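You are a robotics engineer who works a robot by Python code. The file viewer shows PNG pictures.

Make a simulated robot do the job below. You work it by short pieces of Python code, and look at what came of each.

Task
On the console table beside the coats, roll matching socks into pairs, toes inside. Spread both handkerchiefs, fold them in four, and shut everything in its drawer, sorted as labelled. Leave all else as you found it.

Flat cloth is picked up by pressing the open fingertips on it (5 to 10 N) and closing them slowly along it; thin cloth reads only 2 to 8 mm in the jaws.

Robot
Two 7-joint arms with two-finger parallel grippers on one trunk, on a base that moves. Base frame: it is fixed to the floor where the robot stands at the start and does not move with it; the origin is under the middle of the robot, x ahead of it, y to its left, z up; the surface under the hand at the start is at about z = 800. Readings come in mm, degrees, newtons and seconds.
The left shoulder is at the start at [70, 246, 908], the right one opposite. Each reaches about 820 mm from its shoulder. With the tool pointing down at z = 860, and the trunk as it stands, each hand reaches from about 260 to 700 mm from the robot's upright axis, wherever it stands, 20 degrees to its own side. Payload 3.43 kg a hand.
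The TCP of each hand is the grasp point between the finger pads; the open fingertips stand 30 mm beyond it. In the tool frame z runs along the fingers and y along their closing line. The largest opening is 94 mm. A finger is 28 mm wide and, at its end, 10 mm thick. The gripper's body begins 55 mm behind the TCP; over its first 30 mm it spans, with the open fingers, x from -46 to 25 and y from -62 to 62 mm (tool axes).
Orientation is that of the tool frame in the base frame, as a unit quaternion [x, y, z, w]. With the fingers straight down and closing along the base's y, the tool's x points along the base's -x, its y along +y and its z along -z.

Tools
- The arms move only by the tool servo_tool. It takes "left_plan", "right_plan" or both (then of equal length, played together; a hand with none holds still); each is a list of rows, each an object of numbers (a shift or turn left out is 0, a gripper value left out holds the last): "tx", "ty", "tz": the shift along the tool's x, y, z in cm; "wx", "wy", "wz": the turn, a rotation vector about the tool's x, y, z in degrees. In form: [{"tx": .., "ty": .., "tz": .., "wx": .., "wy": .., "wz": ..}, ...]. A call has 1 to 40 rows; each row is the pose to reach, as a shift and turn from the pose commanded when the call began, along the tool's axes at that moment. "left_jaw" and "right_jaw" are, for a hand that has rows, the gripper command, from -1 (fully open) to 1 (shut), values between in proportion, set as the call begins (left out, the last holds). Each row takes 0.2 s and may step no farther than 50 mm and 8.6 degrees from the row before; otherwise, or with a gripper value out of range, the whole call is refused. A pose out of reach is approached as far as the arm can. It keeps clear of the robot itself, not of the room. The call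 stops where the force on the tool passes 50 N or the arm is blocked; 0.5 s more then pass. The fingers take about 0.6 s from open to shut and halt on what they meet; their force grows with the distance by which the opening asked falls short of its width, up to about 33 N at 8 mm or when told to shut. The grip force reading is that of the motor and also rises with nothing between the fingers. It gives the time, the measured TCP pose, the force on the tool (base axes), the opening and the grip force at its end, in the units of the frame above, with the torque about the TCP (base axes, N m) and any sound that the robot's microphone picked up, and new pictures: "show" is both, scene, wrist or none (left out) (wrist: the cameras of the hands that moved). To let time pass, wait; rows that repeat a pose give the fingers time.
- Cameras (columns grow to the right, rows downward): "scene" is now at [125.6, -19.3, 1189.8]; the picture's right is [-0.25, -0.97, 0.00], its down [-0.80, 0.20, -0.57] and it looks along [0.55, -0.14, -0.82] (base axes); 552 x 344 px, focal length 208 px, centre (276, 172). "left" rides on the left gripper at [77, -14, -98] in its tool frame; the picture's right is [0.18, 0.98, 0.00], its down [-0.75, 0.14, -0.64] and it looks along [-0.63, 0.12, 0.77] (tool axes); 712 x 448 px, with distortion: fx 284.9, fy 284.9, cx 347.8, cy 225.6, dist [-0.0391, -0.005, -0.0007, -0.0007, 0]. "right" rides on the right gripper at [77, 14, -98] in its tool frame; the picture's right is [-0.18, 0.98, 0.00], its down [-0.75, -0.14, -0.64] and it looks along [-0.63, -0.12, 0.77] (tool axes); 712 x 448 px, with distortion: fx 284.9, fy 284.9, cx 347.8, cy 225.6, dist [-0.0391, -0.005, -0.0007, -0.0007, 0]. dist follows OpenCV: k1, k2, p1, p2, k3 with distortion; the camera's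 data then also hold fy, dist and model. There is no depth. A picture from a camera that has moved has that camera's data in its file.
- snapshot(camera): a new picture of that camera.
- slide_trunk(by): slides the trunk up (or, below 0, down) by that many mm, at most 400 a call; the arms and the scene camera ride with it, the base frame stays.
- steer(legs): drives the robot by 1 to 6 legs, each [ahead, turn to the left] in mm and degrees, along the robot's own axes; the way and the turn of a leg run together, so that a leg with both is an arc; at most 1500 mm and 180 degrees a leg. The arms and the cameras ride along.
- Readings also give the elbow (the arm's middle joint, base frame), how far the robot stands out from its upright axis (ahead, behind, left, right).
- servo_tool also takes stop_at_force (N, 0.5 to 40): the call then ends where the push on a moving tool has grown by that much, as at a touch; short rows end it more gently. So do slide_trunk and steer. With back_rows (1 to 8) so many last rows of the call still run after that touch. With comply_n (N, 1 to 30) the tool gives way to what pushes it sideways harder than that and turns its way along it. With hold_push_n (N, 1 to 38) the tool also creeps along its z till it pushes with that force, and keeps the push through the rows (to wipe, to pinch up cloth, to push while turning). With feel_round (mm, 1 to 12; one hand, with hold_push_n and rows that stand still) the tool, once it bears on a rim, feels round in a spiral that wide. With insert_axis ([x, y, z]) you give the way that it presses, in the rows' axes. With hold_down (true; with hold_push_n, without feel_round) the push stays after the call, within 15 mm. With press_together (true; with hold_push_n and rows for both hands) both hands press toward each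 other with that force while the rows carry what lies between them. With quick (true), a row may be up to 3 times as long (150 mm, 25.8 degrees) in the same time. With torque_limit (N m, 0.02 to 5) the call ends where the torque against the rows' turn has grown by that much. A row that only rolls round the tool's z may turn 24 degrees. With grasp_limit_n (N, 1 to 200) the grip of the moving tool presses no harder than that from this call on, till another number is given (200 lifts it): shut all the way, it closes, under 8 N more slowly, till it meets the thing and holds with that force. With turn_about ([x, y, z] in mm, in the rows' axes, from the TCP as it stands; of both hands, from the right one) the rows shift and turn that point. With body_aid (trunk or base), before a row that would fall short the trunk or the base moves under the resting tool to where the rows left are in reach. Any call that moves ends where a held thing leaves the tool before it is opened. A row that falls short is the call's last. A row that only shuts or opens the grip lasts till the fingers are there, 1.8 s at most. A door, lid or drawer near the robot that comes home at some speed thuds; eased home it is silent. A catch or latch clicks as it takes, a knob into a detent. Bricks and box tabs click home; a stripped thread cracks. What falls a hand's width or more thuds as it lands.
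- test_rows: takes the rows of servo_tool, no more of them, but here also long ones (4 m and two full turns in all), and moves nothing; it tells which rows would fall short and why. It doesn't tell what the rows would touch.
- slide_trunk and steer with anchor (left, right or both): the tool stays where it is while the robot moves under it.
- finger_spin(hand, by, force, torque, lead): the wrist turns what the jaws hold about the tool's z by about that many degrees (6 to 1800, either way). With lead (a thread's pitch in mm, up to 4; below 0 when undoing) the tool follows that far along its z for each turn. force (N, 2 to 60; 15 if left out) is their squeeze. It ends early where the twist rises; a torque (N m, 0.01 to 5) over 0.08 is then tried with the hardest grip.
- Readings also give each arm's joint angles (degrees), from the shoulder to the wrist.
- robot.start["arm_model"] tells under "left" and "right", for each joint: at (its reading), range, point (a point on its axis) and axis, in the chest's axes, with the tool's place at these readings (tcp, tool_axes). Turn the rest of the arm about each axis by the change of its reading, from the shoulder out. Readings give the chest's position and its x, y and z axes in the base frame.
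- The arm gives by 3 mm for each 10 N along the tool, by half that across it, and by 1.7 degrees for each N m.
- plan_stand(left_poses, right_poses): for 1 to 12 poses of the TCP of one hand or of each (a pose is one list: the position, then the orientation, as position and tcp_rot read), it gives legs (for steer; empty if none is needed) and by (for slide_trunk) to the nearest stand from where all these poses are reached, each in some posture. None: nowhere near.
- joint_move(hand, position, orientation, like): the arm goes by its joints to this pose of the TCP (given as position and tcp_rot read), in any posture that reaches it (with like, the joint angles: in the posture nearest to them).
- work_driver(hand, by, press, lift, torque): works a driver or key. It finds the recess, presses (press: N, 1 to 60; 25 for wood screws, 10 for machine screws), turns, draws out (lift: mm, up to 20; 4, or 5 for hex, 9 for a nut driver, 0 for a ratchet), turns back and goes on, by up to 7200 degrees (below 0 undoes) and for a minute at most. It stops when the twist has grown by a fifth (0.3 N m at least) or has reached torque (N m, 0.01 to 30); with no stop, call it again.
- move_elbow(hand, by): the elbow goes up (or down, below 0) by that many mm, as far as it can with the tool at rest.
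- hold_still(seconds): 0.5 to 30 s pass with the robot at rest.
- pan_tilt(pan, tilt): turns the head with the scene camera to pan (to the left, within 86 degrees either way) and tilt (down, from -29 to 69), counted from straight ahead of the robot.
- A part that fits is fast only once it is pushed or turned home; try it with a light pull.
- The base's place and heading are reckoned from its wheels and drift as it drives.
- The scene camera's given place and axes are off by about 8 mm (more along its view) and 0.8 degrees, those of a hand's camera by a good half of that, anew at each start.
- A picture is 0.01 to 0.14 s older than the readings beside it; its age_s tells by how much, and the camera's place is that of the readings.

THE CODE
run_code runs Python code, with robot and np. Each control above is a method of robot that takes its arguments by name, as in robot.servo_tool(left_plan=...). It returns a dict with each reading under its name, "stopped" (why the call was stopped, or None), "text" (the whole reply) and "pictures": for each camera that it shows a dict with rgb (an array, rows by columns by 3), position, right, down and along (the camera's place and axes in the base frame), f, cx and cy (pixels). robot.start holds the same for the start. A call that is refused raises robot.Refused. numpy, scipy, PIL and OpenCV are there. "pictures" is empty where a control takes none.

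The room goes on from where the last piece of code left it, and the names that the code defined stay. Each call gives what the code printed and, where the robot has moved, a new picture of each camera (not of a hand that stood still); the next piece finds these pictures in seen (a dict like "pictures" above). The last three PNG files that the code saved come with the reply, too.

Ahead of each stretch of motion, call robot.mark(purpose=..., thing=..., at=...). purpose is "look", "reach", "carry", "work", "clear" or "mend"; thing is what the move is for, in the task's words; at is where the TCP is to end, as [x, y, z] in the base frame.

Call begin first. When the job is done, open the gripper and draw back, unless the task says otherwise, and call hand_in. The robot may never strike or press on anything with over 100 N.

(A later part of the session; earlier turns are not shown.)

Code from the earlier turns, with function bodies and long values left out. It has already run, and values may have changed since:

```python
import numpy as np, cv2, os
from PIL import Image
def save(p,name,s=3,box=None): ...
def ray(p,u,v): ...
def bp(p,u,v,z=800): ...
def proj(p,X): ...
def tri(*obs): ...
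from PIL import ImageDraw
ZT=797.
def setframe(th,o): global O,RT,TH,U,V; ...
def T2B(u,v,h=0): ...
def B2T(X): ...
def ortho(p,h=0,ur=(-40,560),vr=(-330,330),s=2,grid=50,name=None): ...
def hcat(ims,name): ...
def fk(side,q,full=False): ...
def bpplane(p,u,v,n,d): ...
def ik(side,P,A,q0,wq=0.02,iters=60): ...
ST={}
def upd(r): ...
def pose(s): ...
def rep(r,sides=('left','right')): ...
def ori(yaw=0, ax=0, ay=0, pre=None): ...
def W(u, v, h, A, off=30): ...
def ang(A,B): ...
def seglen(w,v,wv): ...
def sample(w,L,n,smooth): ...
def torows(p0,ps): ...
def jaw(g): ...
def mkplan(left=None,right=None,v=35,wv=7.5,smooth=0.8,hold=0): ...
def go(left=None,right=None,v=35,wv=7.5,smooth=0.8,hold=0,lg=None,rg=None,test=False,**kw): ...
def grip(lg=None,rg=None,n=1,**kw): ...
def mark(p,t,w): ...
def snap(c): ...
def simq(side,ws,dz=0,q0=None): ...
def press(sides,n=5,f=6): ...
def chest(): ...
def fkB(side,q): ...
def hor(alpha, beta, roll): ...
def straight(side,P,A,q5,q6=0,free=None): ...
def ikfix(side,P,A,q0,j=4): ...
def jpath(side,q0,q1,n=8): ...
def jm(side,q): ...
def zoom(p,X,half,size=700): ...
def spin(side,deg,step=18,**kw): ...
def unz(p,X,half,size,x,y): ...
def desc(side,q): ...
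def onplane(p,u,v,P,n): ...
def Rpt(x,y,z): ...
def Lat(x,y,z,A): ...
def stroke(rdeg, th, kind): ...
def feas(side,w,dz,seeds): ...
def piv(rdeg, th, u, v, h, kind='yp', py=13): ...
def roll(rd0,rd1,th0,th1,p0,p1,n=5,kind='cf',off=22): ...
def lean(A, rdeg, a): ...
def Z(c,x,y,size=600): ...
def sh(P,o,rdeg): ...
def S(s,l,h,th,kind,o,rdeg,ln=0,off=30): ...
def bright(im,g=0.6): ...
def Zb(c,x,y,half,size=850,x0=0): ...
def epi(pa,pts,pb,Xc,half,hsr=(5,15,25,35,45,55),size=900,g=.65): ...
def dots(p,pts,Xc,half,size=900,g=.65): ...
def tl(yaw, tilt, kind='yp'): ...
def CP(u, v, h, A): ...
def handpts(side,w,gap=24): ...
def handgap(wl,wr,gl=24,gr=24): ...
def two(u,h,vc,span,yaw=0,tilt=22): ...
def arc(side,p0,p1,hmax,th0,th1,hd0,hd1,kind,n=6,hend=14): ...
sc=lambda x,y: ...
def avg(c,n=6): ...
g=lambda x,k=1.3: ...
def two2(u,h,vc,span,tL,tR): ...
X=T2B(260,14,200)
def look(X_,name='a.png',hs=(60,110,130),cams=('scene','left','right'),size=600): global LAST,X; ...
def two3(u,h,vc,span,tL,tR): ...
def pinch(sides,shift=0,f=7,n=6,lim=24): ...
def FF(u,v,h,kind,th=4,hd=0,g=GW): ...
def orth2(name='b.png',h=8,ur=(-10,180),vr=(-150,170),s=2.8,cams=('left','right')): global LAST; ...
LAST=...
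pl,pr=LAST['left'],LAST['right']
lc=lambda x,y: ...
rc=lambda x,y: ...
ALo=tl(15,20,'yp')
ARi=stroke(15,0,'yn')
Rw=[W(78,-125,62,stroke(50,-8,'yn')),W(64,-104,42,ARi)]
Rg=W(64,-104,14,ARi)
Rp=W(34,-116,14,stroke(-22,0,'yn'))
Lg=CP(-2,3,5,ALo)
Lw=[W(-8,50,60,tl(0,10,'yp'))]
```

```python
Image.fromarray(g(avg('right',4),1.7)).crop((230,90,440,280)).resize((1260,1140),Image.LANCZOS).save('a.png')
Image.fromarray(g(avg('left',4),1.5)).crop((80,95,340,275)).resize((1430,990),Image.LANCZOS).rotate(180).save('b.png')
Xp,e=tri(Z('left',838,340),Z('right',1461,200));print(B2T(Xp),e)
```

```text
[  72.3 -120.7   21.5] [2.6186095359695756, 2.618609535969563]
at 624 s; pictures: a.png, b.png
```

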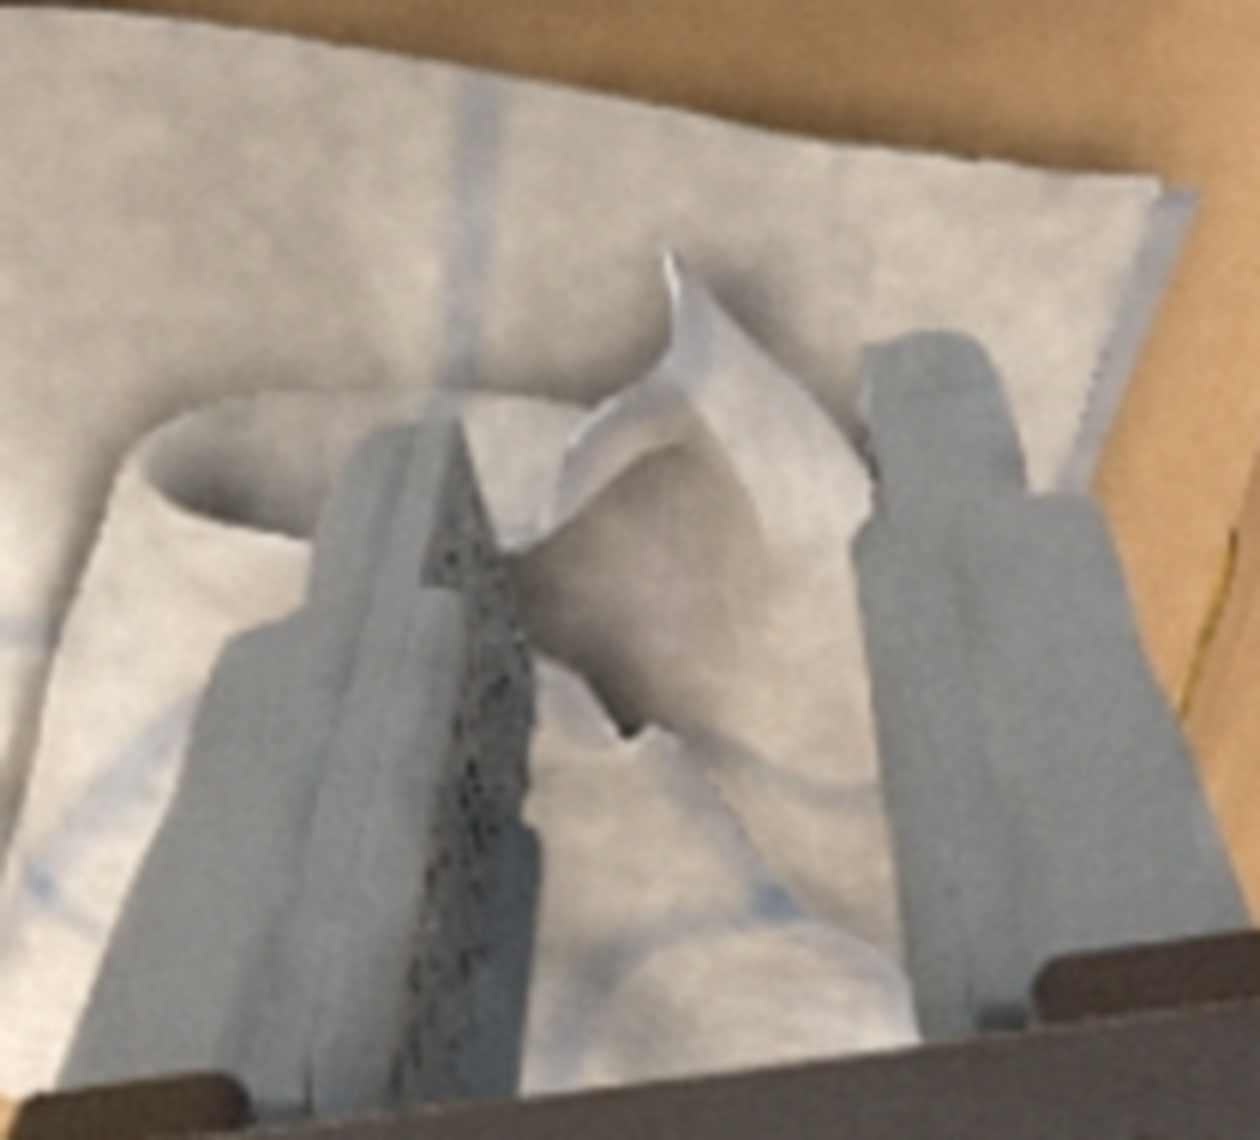

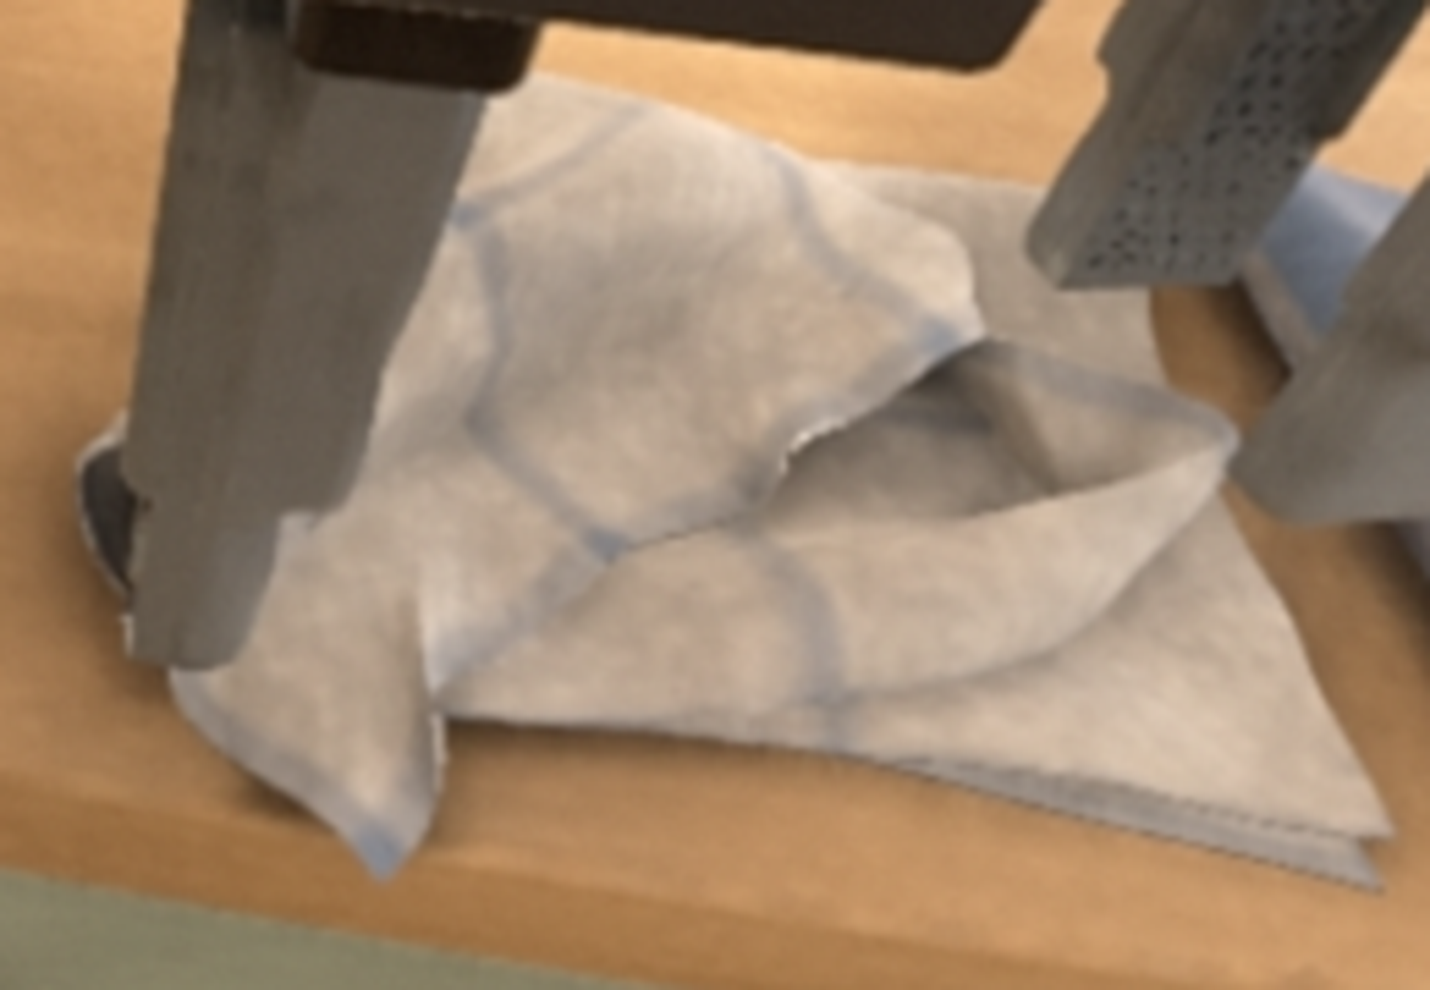

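```python
go(right=[W(67,-113,13,ARi)],v=14,rg=27)
grip(rg=0,n=3,grasp_limit_n=24)
look(T2B(60,-100,20),hs=(30,90,110))
if ST['right_finger_gap']>1.2:
    go(right=[W(50,-118,22,stroke(-4,0,'yn')),W(30,-119,15,stroke(-24,0,'yn'))],v=12,wv=6)
    look(T2B(50,-100,15),name='b.png',hs=(30,90,130))
```

```text
t 625.6 stopped: None
  right T [  67.4 -113.4   43.3] tip [  67.2 -113.5   13.3] F [0.5 0.3 0.5] gap 27.0 gf 0.0 q [ 48  35  96 115  18 106 120]
t 627.5 stopped: None
  right T [  66.8 -113.6   42.9] tip [  66.7 -113.7   12.9] F [0.7 0.2 0.8] gap 2.0 gf 20.3 q [ 48  35  96 115  18 106 120]
t 629.6 stopped: None
  right T [  30.3 -118.5   45.1] tip [  30.3 -118.6   15.1] F [ 0.2 -0.   0.5] gap 1.8 gf 20.3 q [ 39  37 101 122   8 113 156]
at 630 s; pictures: scene, right, a.png, b.png
```

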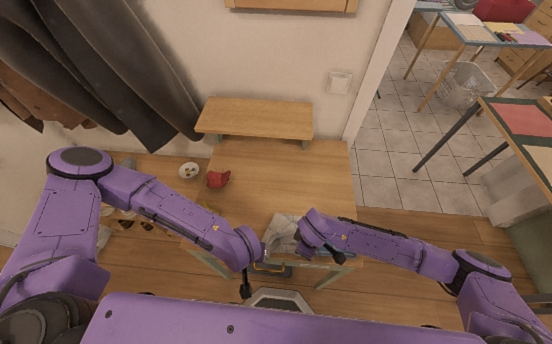

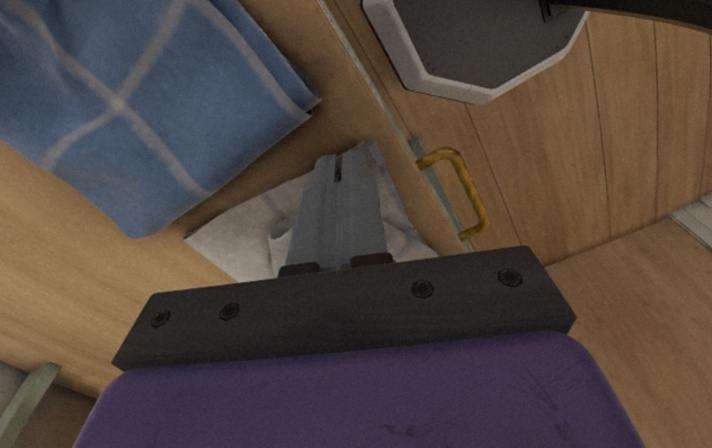

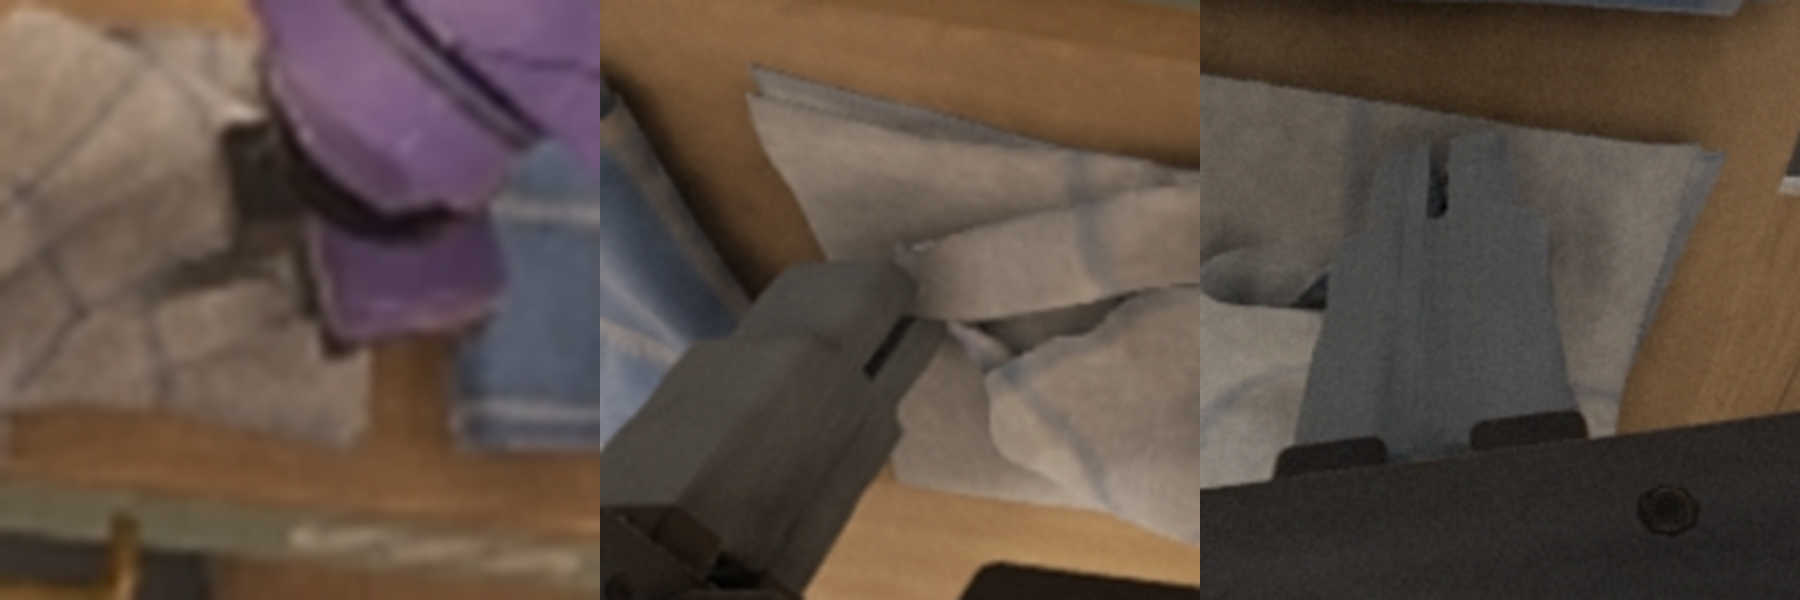

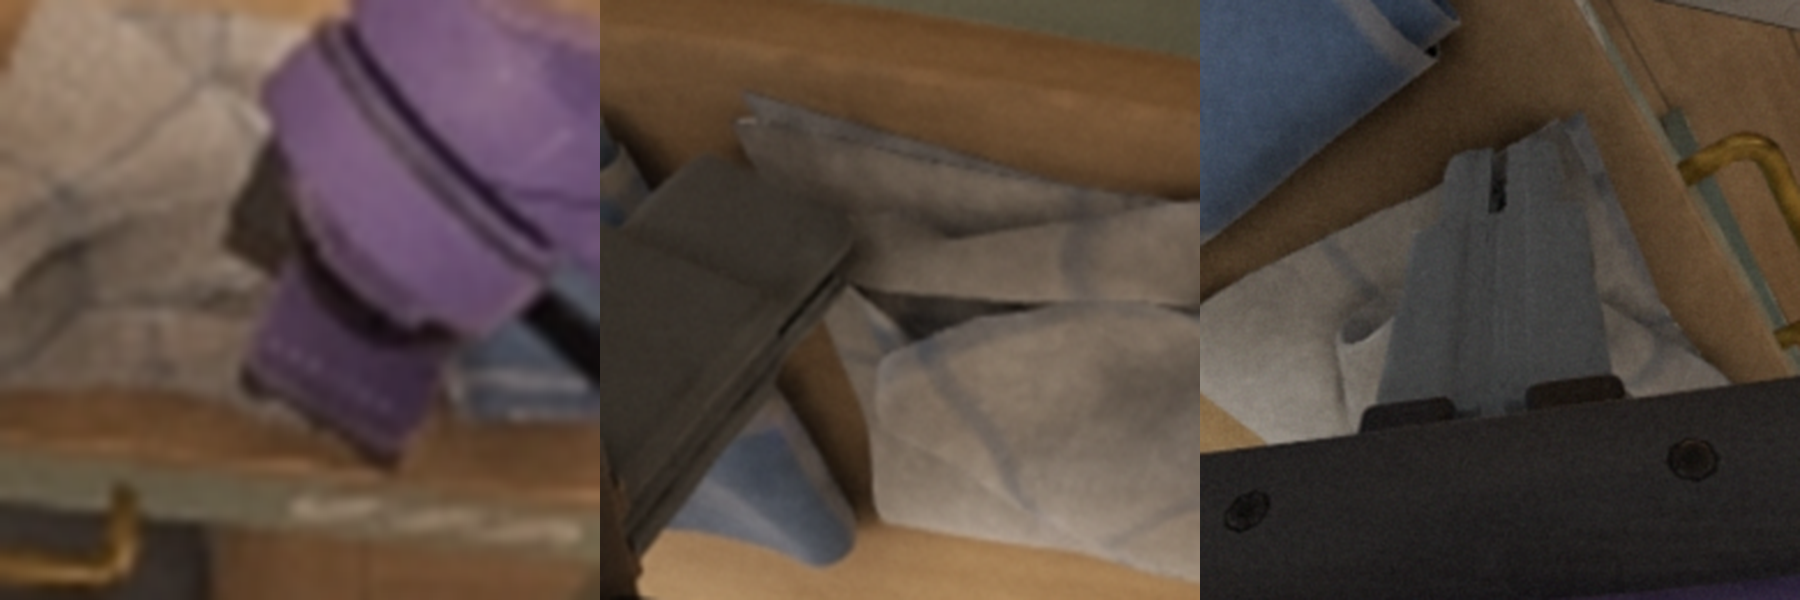

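```python
Rw=[W(26,-122,18,stroke(-24,0,'yn')),W(34,-122,48,stroke(-10,0,'yn')),W(72,-105,62,stroke(30,0,'yn'))]
mark('clear','white handkerchief (inner corner)',Rw[0])
grip(rg=18)
mark('mend','white handkerchief (far corner)',Rw[-1])
go(right=Rw,v=22,wv=8,rg=30)
LAST={c:snap(c) for c in ('scene','left','right')}
Image.fromarray(g(avg('right',4),1.7)).crop((170,50,470,300)).resize((1200,1000),Image.LANCZOS).save('a.png')
Image.fromarray(g(avg('left',4),1.5)).crop((80,95,340,275)).resize((1300,900),Image.LANCZOS).rotate(180).save('b.png')
```

```text
t 630.6 stopped: None
  right T [  30.4 -118.5   45. ] tip [  30.5 -118.6   15. ] F [ 0.4  0.  -0.3] gap 17.8 gf 0.1 q [ 39  37 101 122   8 113 156]
t 633.0 stopped: None
  right T [  72.  -105.3   92.2] tip [  72.1 -105.4   62.2] F [ 0.9 -0.6 -0.4] gap 29.9 gf 0.0 q [ 57  35  95 119  24 110 107]
at 633 s; pictures: scene, right, a.png, b.png
```

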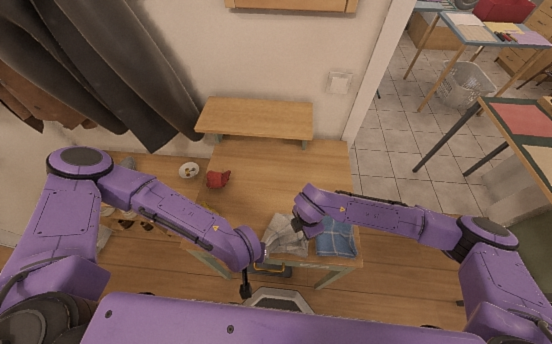

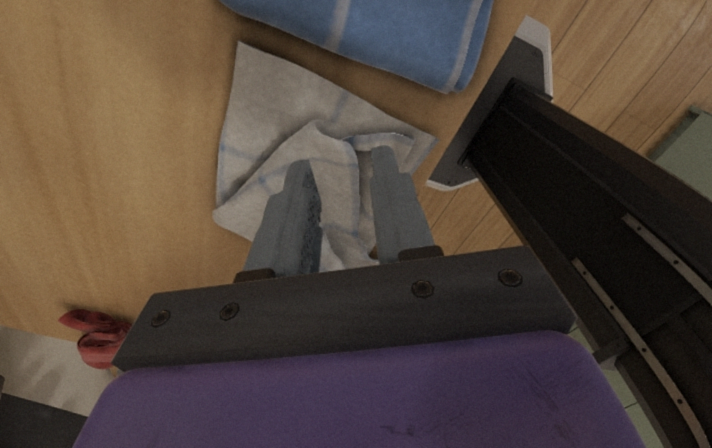

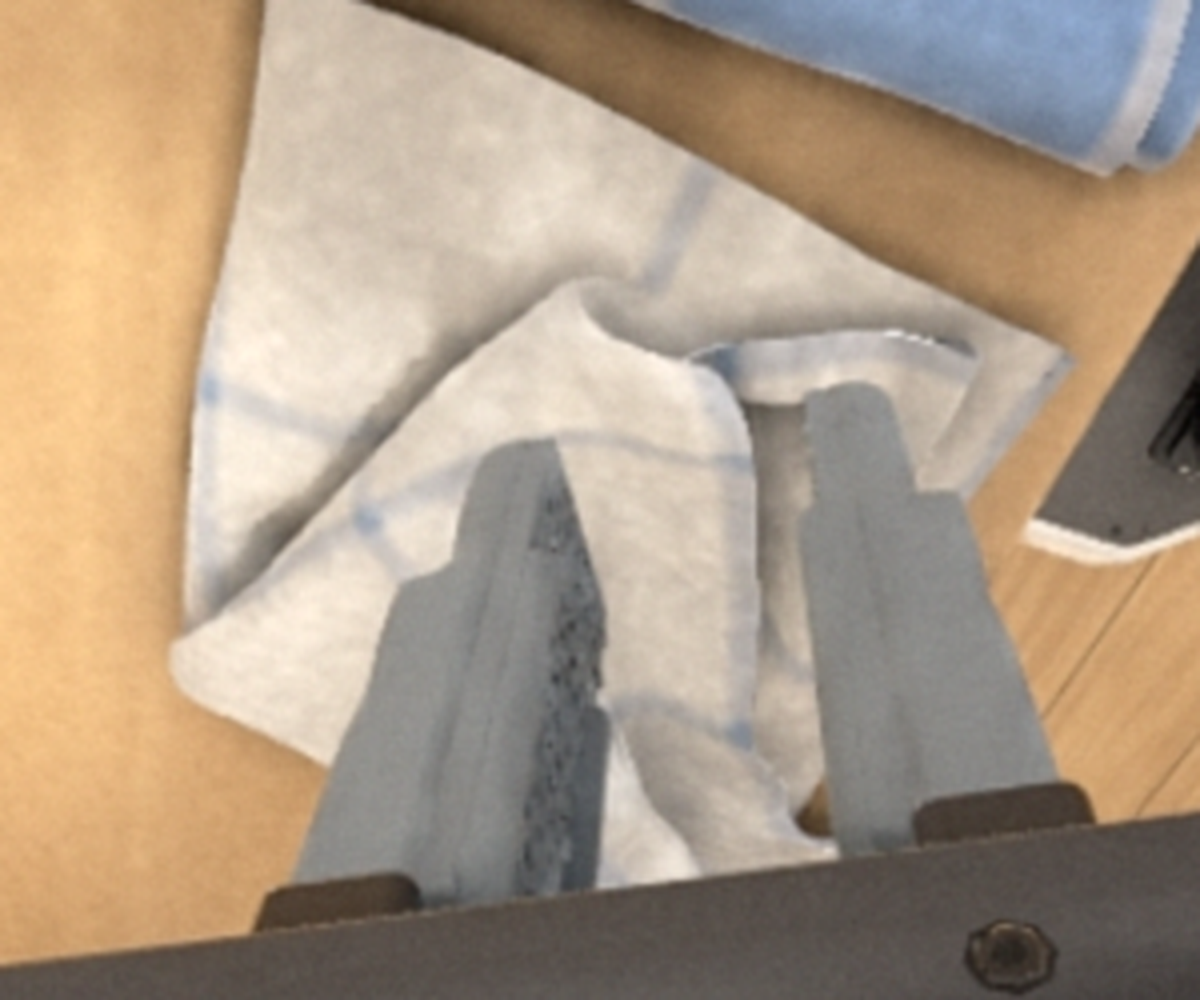

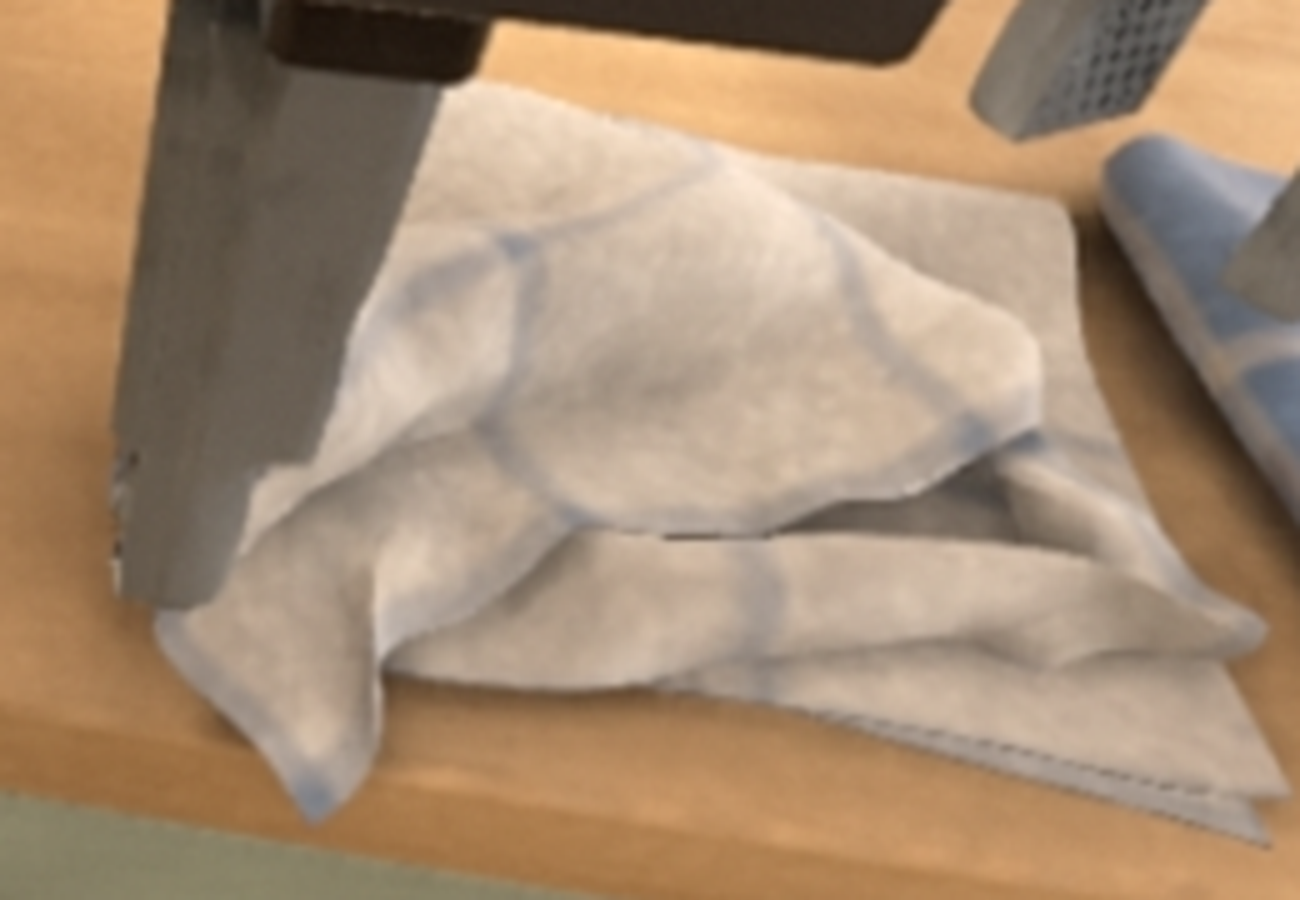

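```python
pl,pr=LAST['left'],LAST['right']
lc=lambda x,y:(pl,340-x/5,275-y/5)
rc=lambda x,y:(pr,170+x/4,50+y/4)
for n,obs in dict(inner=[lc(1262,628),rc(978,355)],mid=[lc(975,435),rc(745,465)],hemq=[lc(575,520),rc(740,735)],q3=[lc(1030,440),rc(725,360)],top=[lc(1030,325),rc(578,285)],st=[lc(860,320),rc(555,432)],x=[lc(712,152),rc(368,520)],fr=[lc(1070,205),rc(272,-35)],nr=[lc(1288,795),rc(1062,348)]).items():
    Xp,e=tri(*obs);print(n,B2T(Xp),np.round(e,1))
```

```text
inner [  35.7 -124.5   17.7] [0.4 0.4]
mid [ 64.2 -94.5  19.2] [0.1 0.1]
hemq [ 41.6 -33.   12.4] [0.7 0.7]
q3 [  72.3 -108.4   12.9] [0.3 0.3]
top [  97.4 -114.7   17.2] [1.3 1.3]
st [ 95.1 -87.7  14.2] [0.5 0.5]
x [122.  -65.9  24.9] [1.2 1.2]
fr [ 146.6 -142.4   11.5] [2.9 2.9]
nr [  18.  -126.8    5.4] [0.8 0.8]
at 633 s; pictures: none, as the robot has not moved
```

```python
ARm=stroke(22,14,'yn')
def FG(p,h,A,gap,rd):
    f=np.array([np.cos(np.radians(rd)),np.sin(np.radians(rd))]);fw=RT@np.r_[f,0];sy=np.sign(A[:,1]@fw)
    return (T2B(p[0],p[1],h)-30*A[:,2]-sy*gap/2*A[:,1],A)
Rm=FG((87,-78),8,ARm,32,22);Rm2=W(85,-79,9,ARm)
for yaw,tilt in ((-10,25),(-10,35),(-20,35),(0,30)):
    AL0=tl(yaw,tilt,'yp');Lg=CP(-3,3,5,AL0)
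    Lm=CP(8,-55,32,tl(yaw+6,tilt-3,'yp'));Le=CP(20,-116,14,tl(yaw+12,tilt-8,'yp'))
    Rmid=W(120,-92,34,stroke(55,6,'yn'));Re=W(152,-100,18,stroke(88,-8,'yn'))
    print(yaw,tilt,handgap(Lg,Rm,30,32),handgap(Lg,Rm2,3,3),handgap(Lm,Rmid,3,3),handgap(Le,Re,3,3));simq('left',[Lg,Lm,Le])
simq('right',[Rm,Rmid,Re])
```

```text
-10 25 15.047923045345946 25.984480362696218 25.723053180170638 50.41172891953213
left [  74   24   53  131 -126  -96  145] err 0 0 elbow [ 50.3 296.1 339.2] wrist [-83.4  17.2 208.6]
left [  74   14   64  124 -109 -102  149] err 0 0 elbow [ 63.4 245.  338.7] wrist [-62.7 -50.  239.6]
left [  69    4   69  107 -102 -100  147] err 0 0 elbow [ 59.6 191.5 319.9] wrist [ -32.5 -117.8  227. ]
-10 35 32.360029231594254 43.674452174818626 43.45242872485264 67.7398205020899
left [  71   21   49  131 -135 -107  156] err 0 0 elbow [ 48.  284.4 322.9] wrist [-117.1   23.2  191.4]
left [  68   13   62  125 -117 -115  158] err 0 0 elbow [ 53.6 239.2 311.8] wrist [-97.6 -47.5 224.1]
left [  64    3   68  109 -110 -112  156] err 0 0 elbow [ 47.  186.  294.1] wrist [ -68.6 -119.   214.6]
-20 35 41.29587679821019 51.248617821247564 51.46041772103601 65.48147337557205
left [  73   25   47  133 -144  -97  143] err 0 0 elbow [ 44.3 304.5 332. ] wrist [-111.9   42.6  191.4]
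left [  70   16   60  128 -125 -106  145] err 0 0 elbow [ 53.5 256.7 318.8] wrist [-94.7 -29.3 224.1]
left [  65    5   67  112 -115 -106  144] err 0 0 elbow [ 50.2 199.1 299.3] wrist [ -67.8 -103.6  214.6]
0 30 14.007159205475642 25.878858156312315 25.213008630313123 48.768005334904444
left [  72   19   53  129 -123 -108  163] err 0 0 elbow [ 53.  272.8 326.9] wrist [-102.1    3.1  200.8]
left [  71   10   64  122 -106 -114  166] err 0 0 elbow [ 60.5 226.5 324.4] wrist [-80.2 -64.2 232.6]
left [  66    1   69  106 -101 -111  162] err 0 0 elbow [ 52.5 177.9 306.2] wrist [ -49.3 -130.7  221.6]
right [ 55  23  94  99  30 114 106] err 0 0 elbow [  15.4 -378.9  272.5] wrist [122.  -63.9 225.4]
right [ 63  25  89 101  32 107  78] err 0 0 elbow [  33.1 -388.8  308.4] wrist [133.2 -73.1 252.8]
right [ 61  34  91 101  40  86  46] err 0 0 elbow [  12.3 -428.2  306.6] wrist [ 150.9 -130.6  235.9]
at 633 s; pictures: none, as the robot has not moved
```

```python
Rwait=FG((112,-92),48,stroke(22,16,'yn'),32,22)
for yaw,tilt in ((0,0),(0,8),(-10,8),(-10,14)):
    AL0=tl(yaw,tilt,'yp');Lg=W(4,3,5,AL0);print(yaw,tilt,handgap(Lg,Rwait,30,32),handgap(W(0,8,40,AL0),Rwait,30,32))
Lh=CP(-2,-8,20,tl(-8,30,'yp'));print(handgap(Lh,Rm,3,32))
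```

```text
0 0 24.045584747415102 14.032906234120155
0 8 30.750844732838388 21.703061555518392
-10 8 36.181949943821365 28.987806951526174
-10 14 44.64841335425201 39.1505477414709
21.22111908349535
at 633 s; pictures: none, as the robot has not moved
```

```python
AL0=tl(-4,6,'yp')
Lw=[W(-3,25,48,tl(-4,8,'yp')),W(2,4,28,AL0)]
mark('mend','white handkerchief (outer corner)',W(4,3,5,AL0))
go(left=Lw,right=[Rwait],v=22,wv=6,lg=32,rg=32)
look(T2B(8,3,8),hs=(30,70,110))
im=Image.open('a.png');d=ImageDraw.Draw(im)
c=proj(LAST['left'],X)[0]
for u in (-10,4,18):
    for v in (-13,19):
        x,y=(proj(LAST['left'],T2B(u,v,5))[0]-np.floor(c-70))*600/140;d.ellipse([600+x-4,y-4,600+x+4,y+4],outline='cyan')
im.save('a.png')
```

```text
t 634.8 stopped: None
  left T [-1.6  3.9 57.5] tip [ 1.5  3.7 27.7] F [-0.3  0.5  0.4] gap 32.8 gf 0.1 q [  78   28   63  128 -100  -87  131]
  right T [104.7 -94.1  81.7] tip [ 97.  -97.2  52.9] F [ 1.2 -1.  -1.8] gap 32.8 gf 0.0 q [ 61  24  95  98  34 119 101]
at 635 s; pictures: scene, right, left, a.png
```

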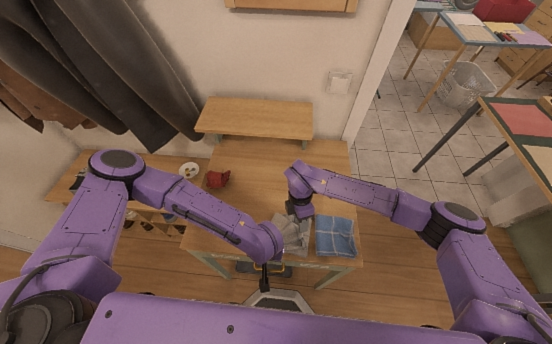

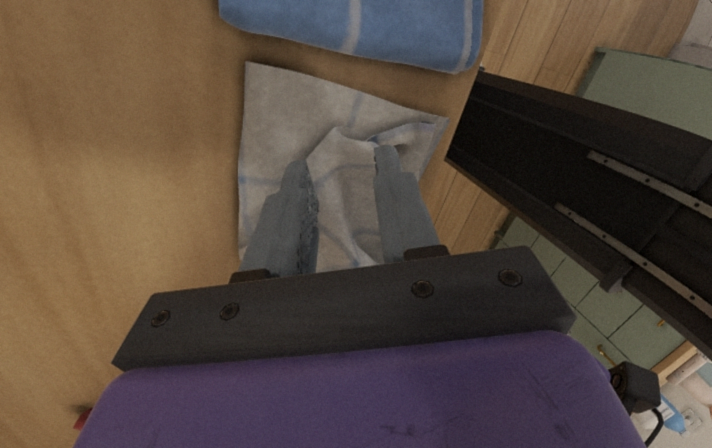

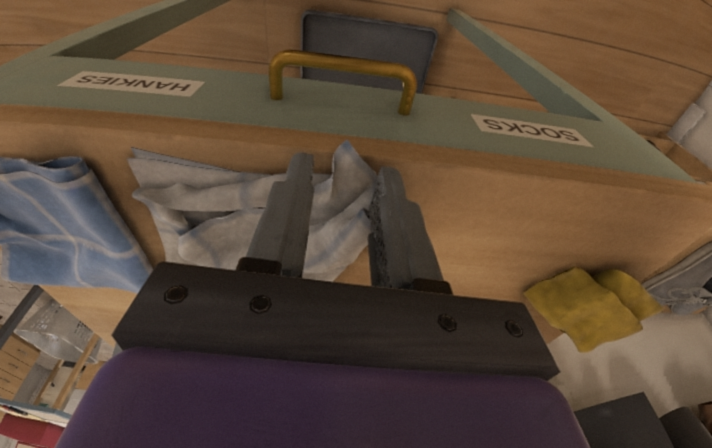

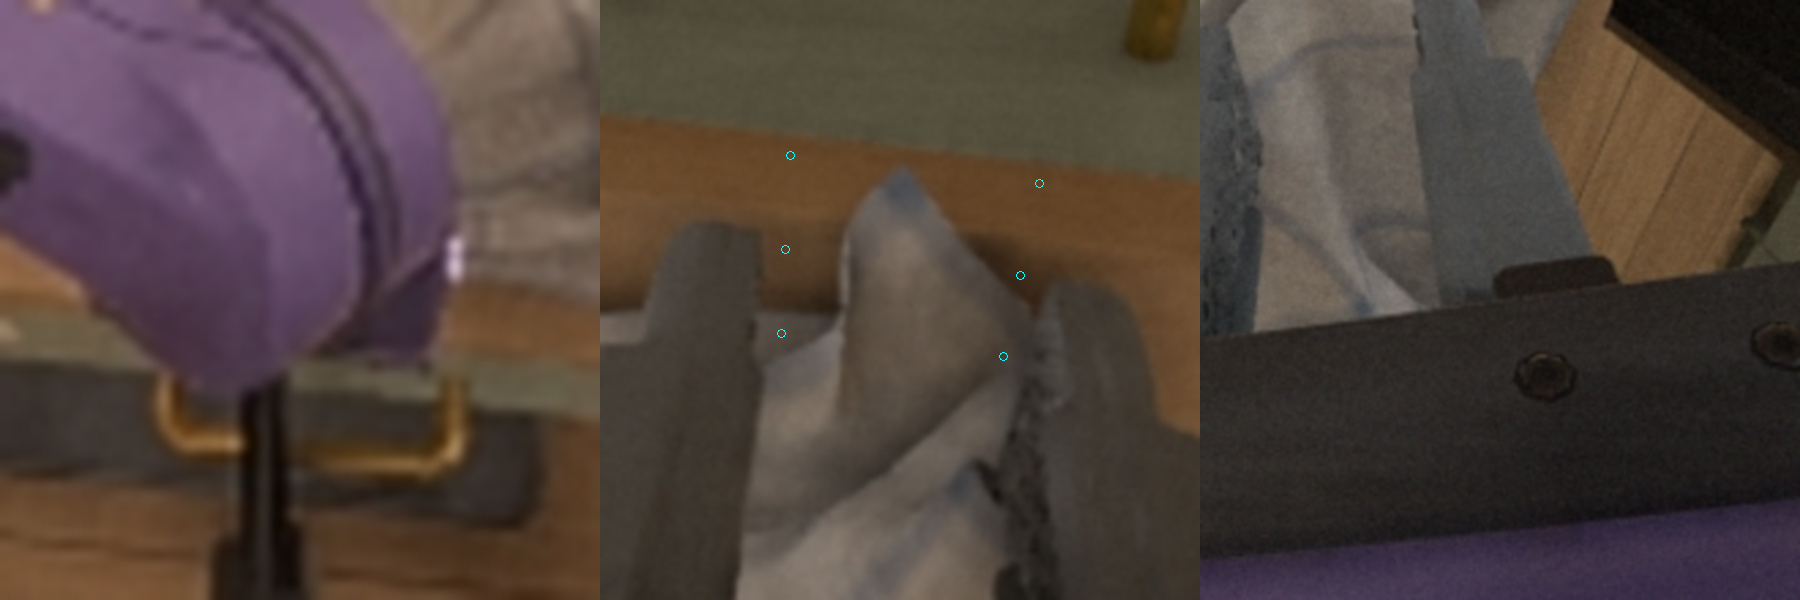

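```python
go(left=[W(2,3,5.8,AL0)],v=14)
grip(lg=0,n=3,grasp_limit_n=24)
if ST['left_finger_gap']>1.2:
    Lh=CP(-6,-8,20,tl(-8,30,'yp'))
    Rpre=FG((88,-78),30,ARm,32,22)
    go(left=[W(1,0,16,tl(-5,12,'yp')),Lh],right=[Rwait,Rpre],v=16,wv=7)
look(T2B(50,-55,15),hs=(30,130,110))
```

```text
t 636.1 stopped: None
  left T [-1.   3.3 35.5] tip [2.1 3.  5.7] F [-0.2  0.7  0.7] gap 29.9 gf 0.0 q [  76   27   61  125 -104  -85  130]
t 637.9 stopped: None
  left T [-0.5  3.  35.3] tip [2.6 2.8 5.5] F [0.1 0.6 0.6] gap 1.6 gf 20.8 q [  76   27   61  125 -104  -85  130]
t 639.7 stopped: None
  left T [-10.3  -7.3  51.3] tip [ 4.6 -9.3 25.3] F [ 0.3 -0.1  0.4] gap 1.6 gf 20.6 q [  73   20   54  132 -125 -106  155]
  right T [ 80.7 -81.2  62.7] tip [ 73.8 -83.9  33.6] F [ 1.7 -0.2 -1.2] gap 32.8 gf 0.1 q [ 57  24  94 100  31 116 106]
at 640 s; pictures: scene, right, left, a.png
```

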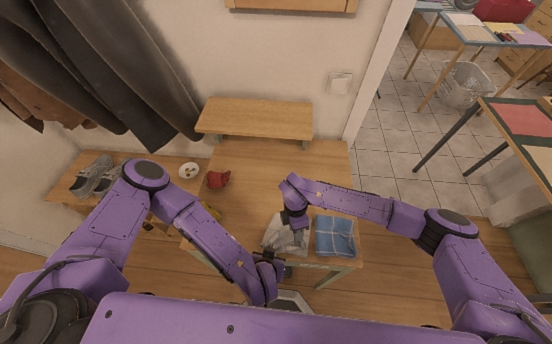

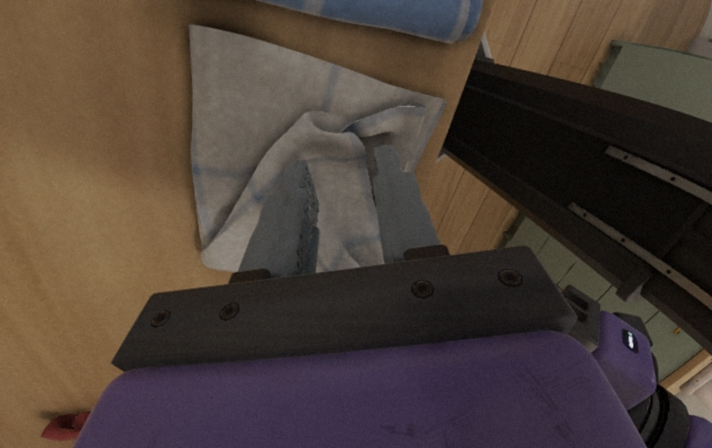

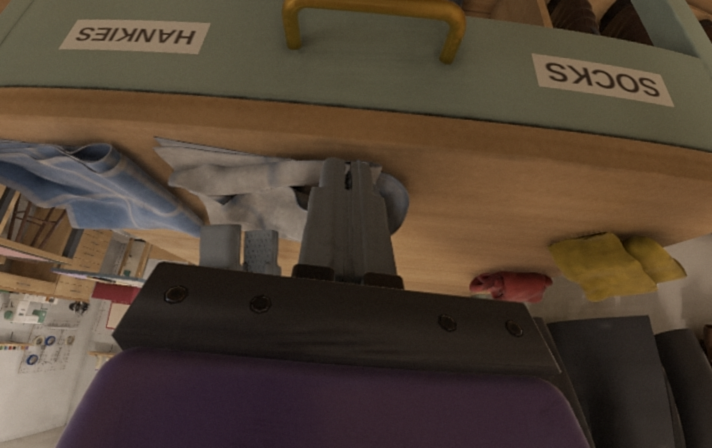

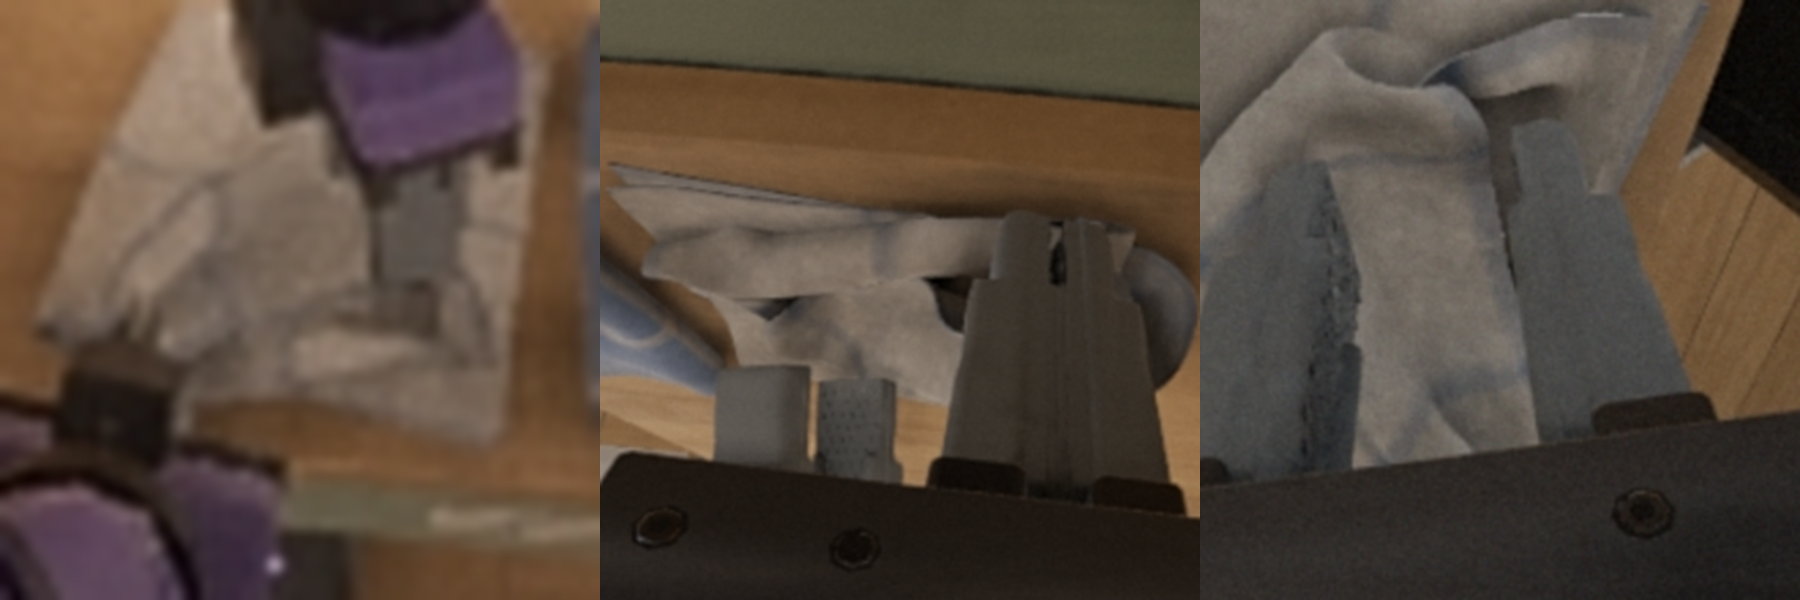

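```python
Rm=FG((86,-81),7.5,ARm,32,22)
im=Image.fromarray(g(avg('right',4),1.7)).crop((260,90,440,250)).resize((1080,960),Image.LANCZOS);d=ImageDraw.Draw(im)
P,A=Rm
for sy in (-1,1):
    pts=[P+30*A[:,2]+sy*16*A[:,1]+x*A[:,0] for x in (-12,0,12)];print([B2T(p) for p in pts])
    for x,y in (proj(LAST['right'],pts)-[260,90])*6:d.ellipse([x-5,y-5,x+5,y+5],outline='cyan')
x,y=(proj(LAST['right'],T2B(64.2,-94.5,19.2))[0]-[260,90])*6;d.ellipse([x-5,y-5,x+5,y+5],outline='red')
im.save('a.png')
```

```text
[array([ 81.5, -69.9,   7.5]), array([ 86. , -81. ,   7.5]), array([ 90.5, -92.1,   7.5])]
[array([ 52.7, -81.5,  15.2]), array([ 57.2, -92.6,  15.2]), array([  61.7, -103.8,   15.2])]
at 640 s; pictures: a.png
```

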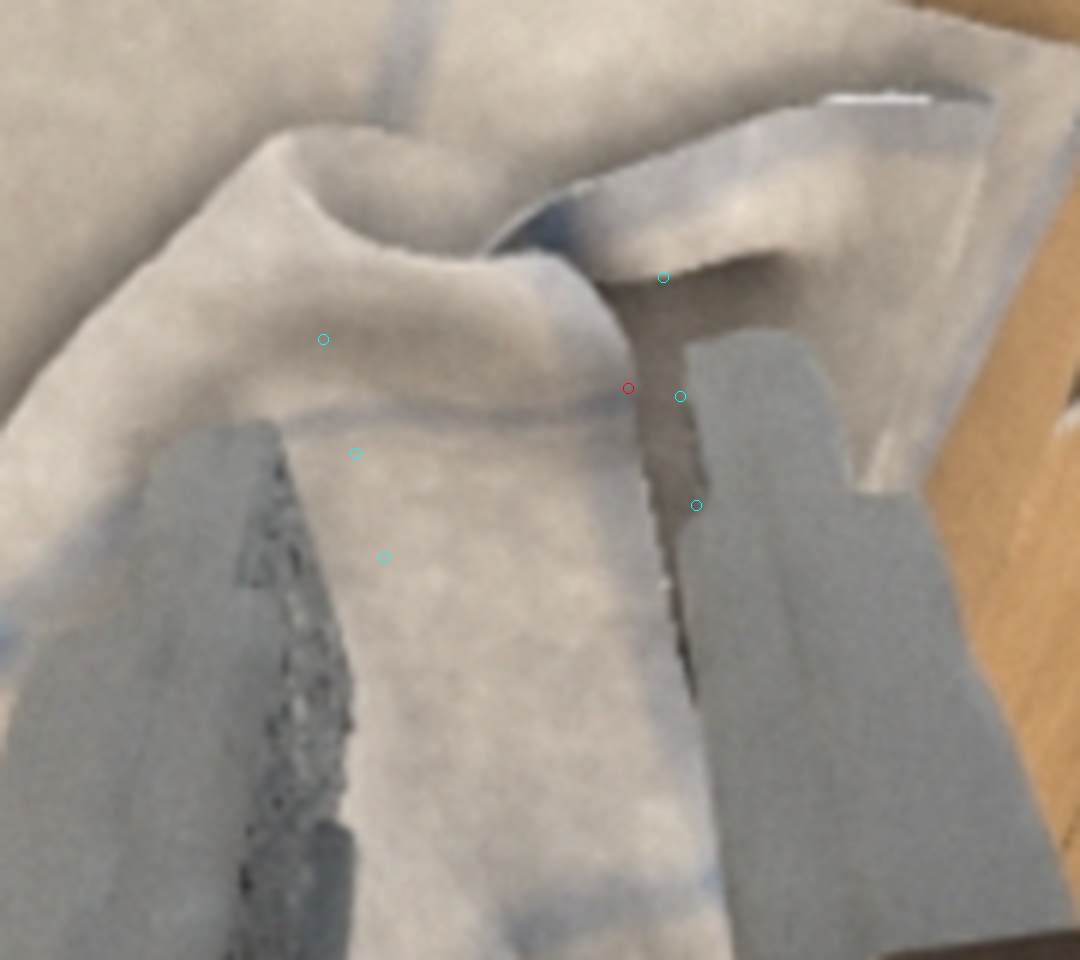

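```python
Rm=FG((85,-77),8,ARm,32,22)
go(right=[Rm],v=12)
look(T2B(70,-85,15),hs=(30,70,80))
```

```text
t 641.1 stopped: None
  right T [ 77.8 -79.7  41.3] tip [ 71.1 -82.5  12.2] F [1.1 0.1 0.4] gap 29.9 gf 0.1 q [ 55  23  93  99  30 114 106]
at 641 s; pictures: scene, right, a.png
```

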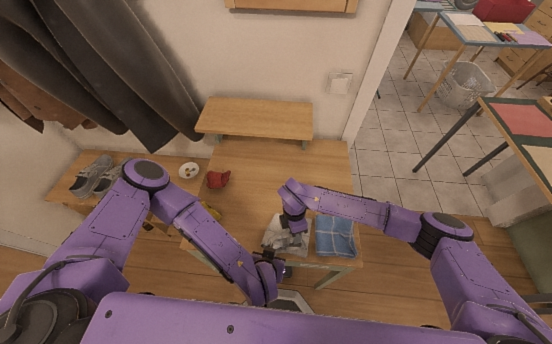

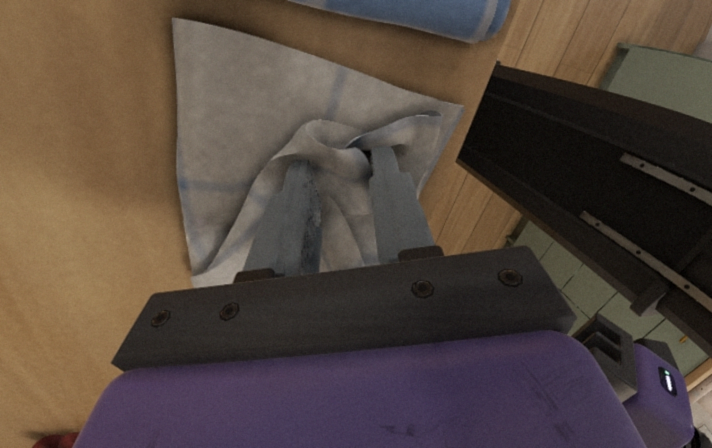

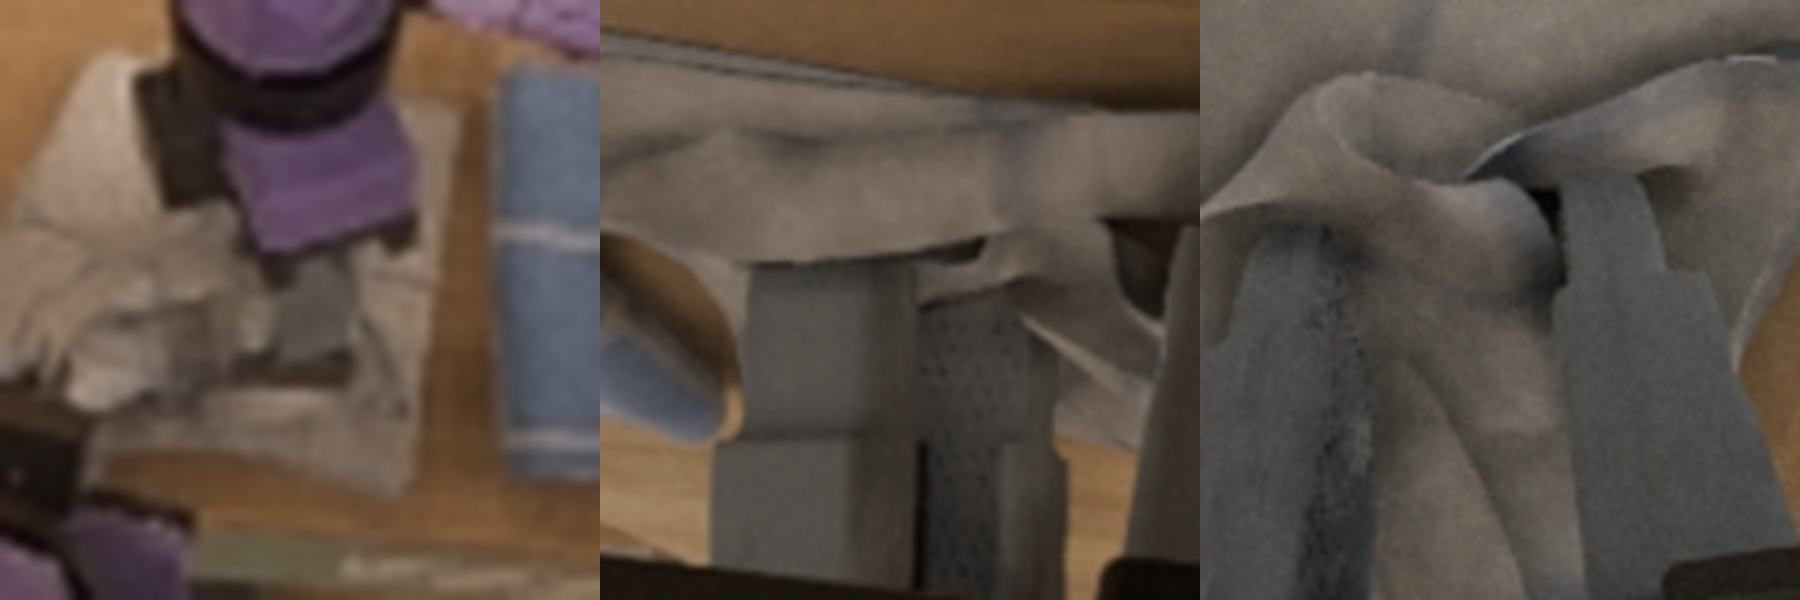

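```python
A5=stroke(22,6,'yn');Rm=FG((85,-77),6.6,A5,30,22)
print(handgap(pose('left'),Rm,3,30))
go(right=[Rm],v=8,wv=4)
im0=bright(zoom(snap('right'),T2B(70,-85,15),80,700),.75)
sy=float(np.sign(pose('right')[1][:,1]@U))
rep(robot.servo_tool(right_plan=[{'ty':sy*1.1*x} for x in [0.25,0.5,0.75,1,1,1]],right_jaw=1.0,grasp_limit_n=24),['right'])
im1=bright(zoom(snap('right'),T2B(70,-85,15),80,700),.75)
hcat([im0,im1],'a.png')
```

```text
12.07066747324672
t 643.0 stopped: None
  right T [ 73.7 -81.5  38.4] tip [ 70.9 -82.5   8.6] F [ 0.2 -0.5  0.9] gap 31.5 gf 0.0 q [ 51  27  95 106  23 109 111]
t 644.3 stopped: None
  right T [ 83.8 -77.7  37.6] tip [ 80.9 -78.7   7.8] F [-0.9  0.   3.1] gap 2.3 gf 23.2 q [ 52  26  95 103  24 109 110]
at 644 s; pictures: scene, right, a.png
```

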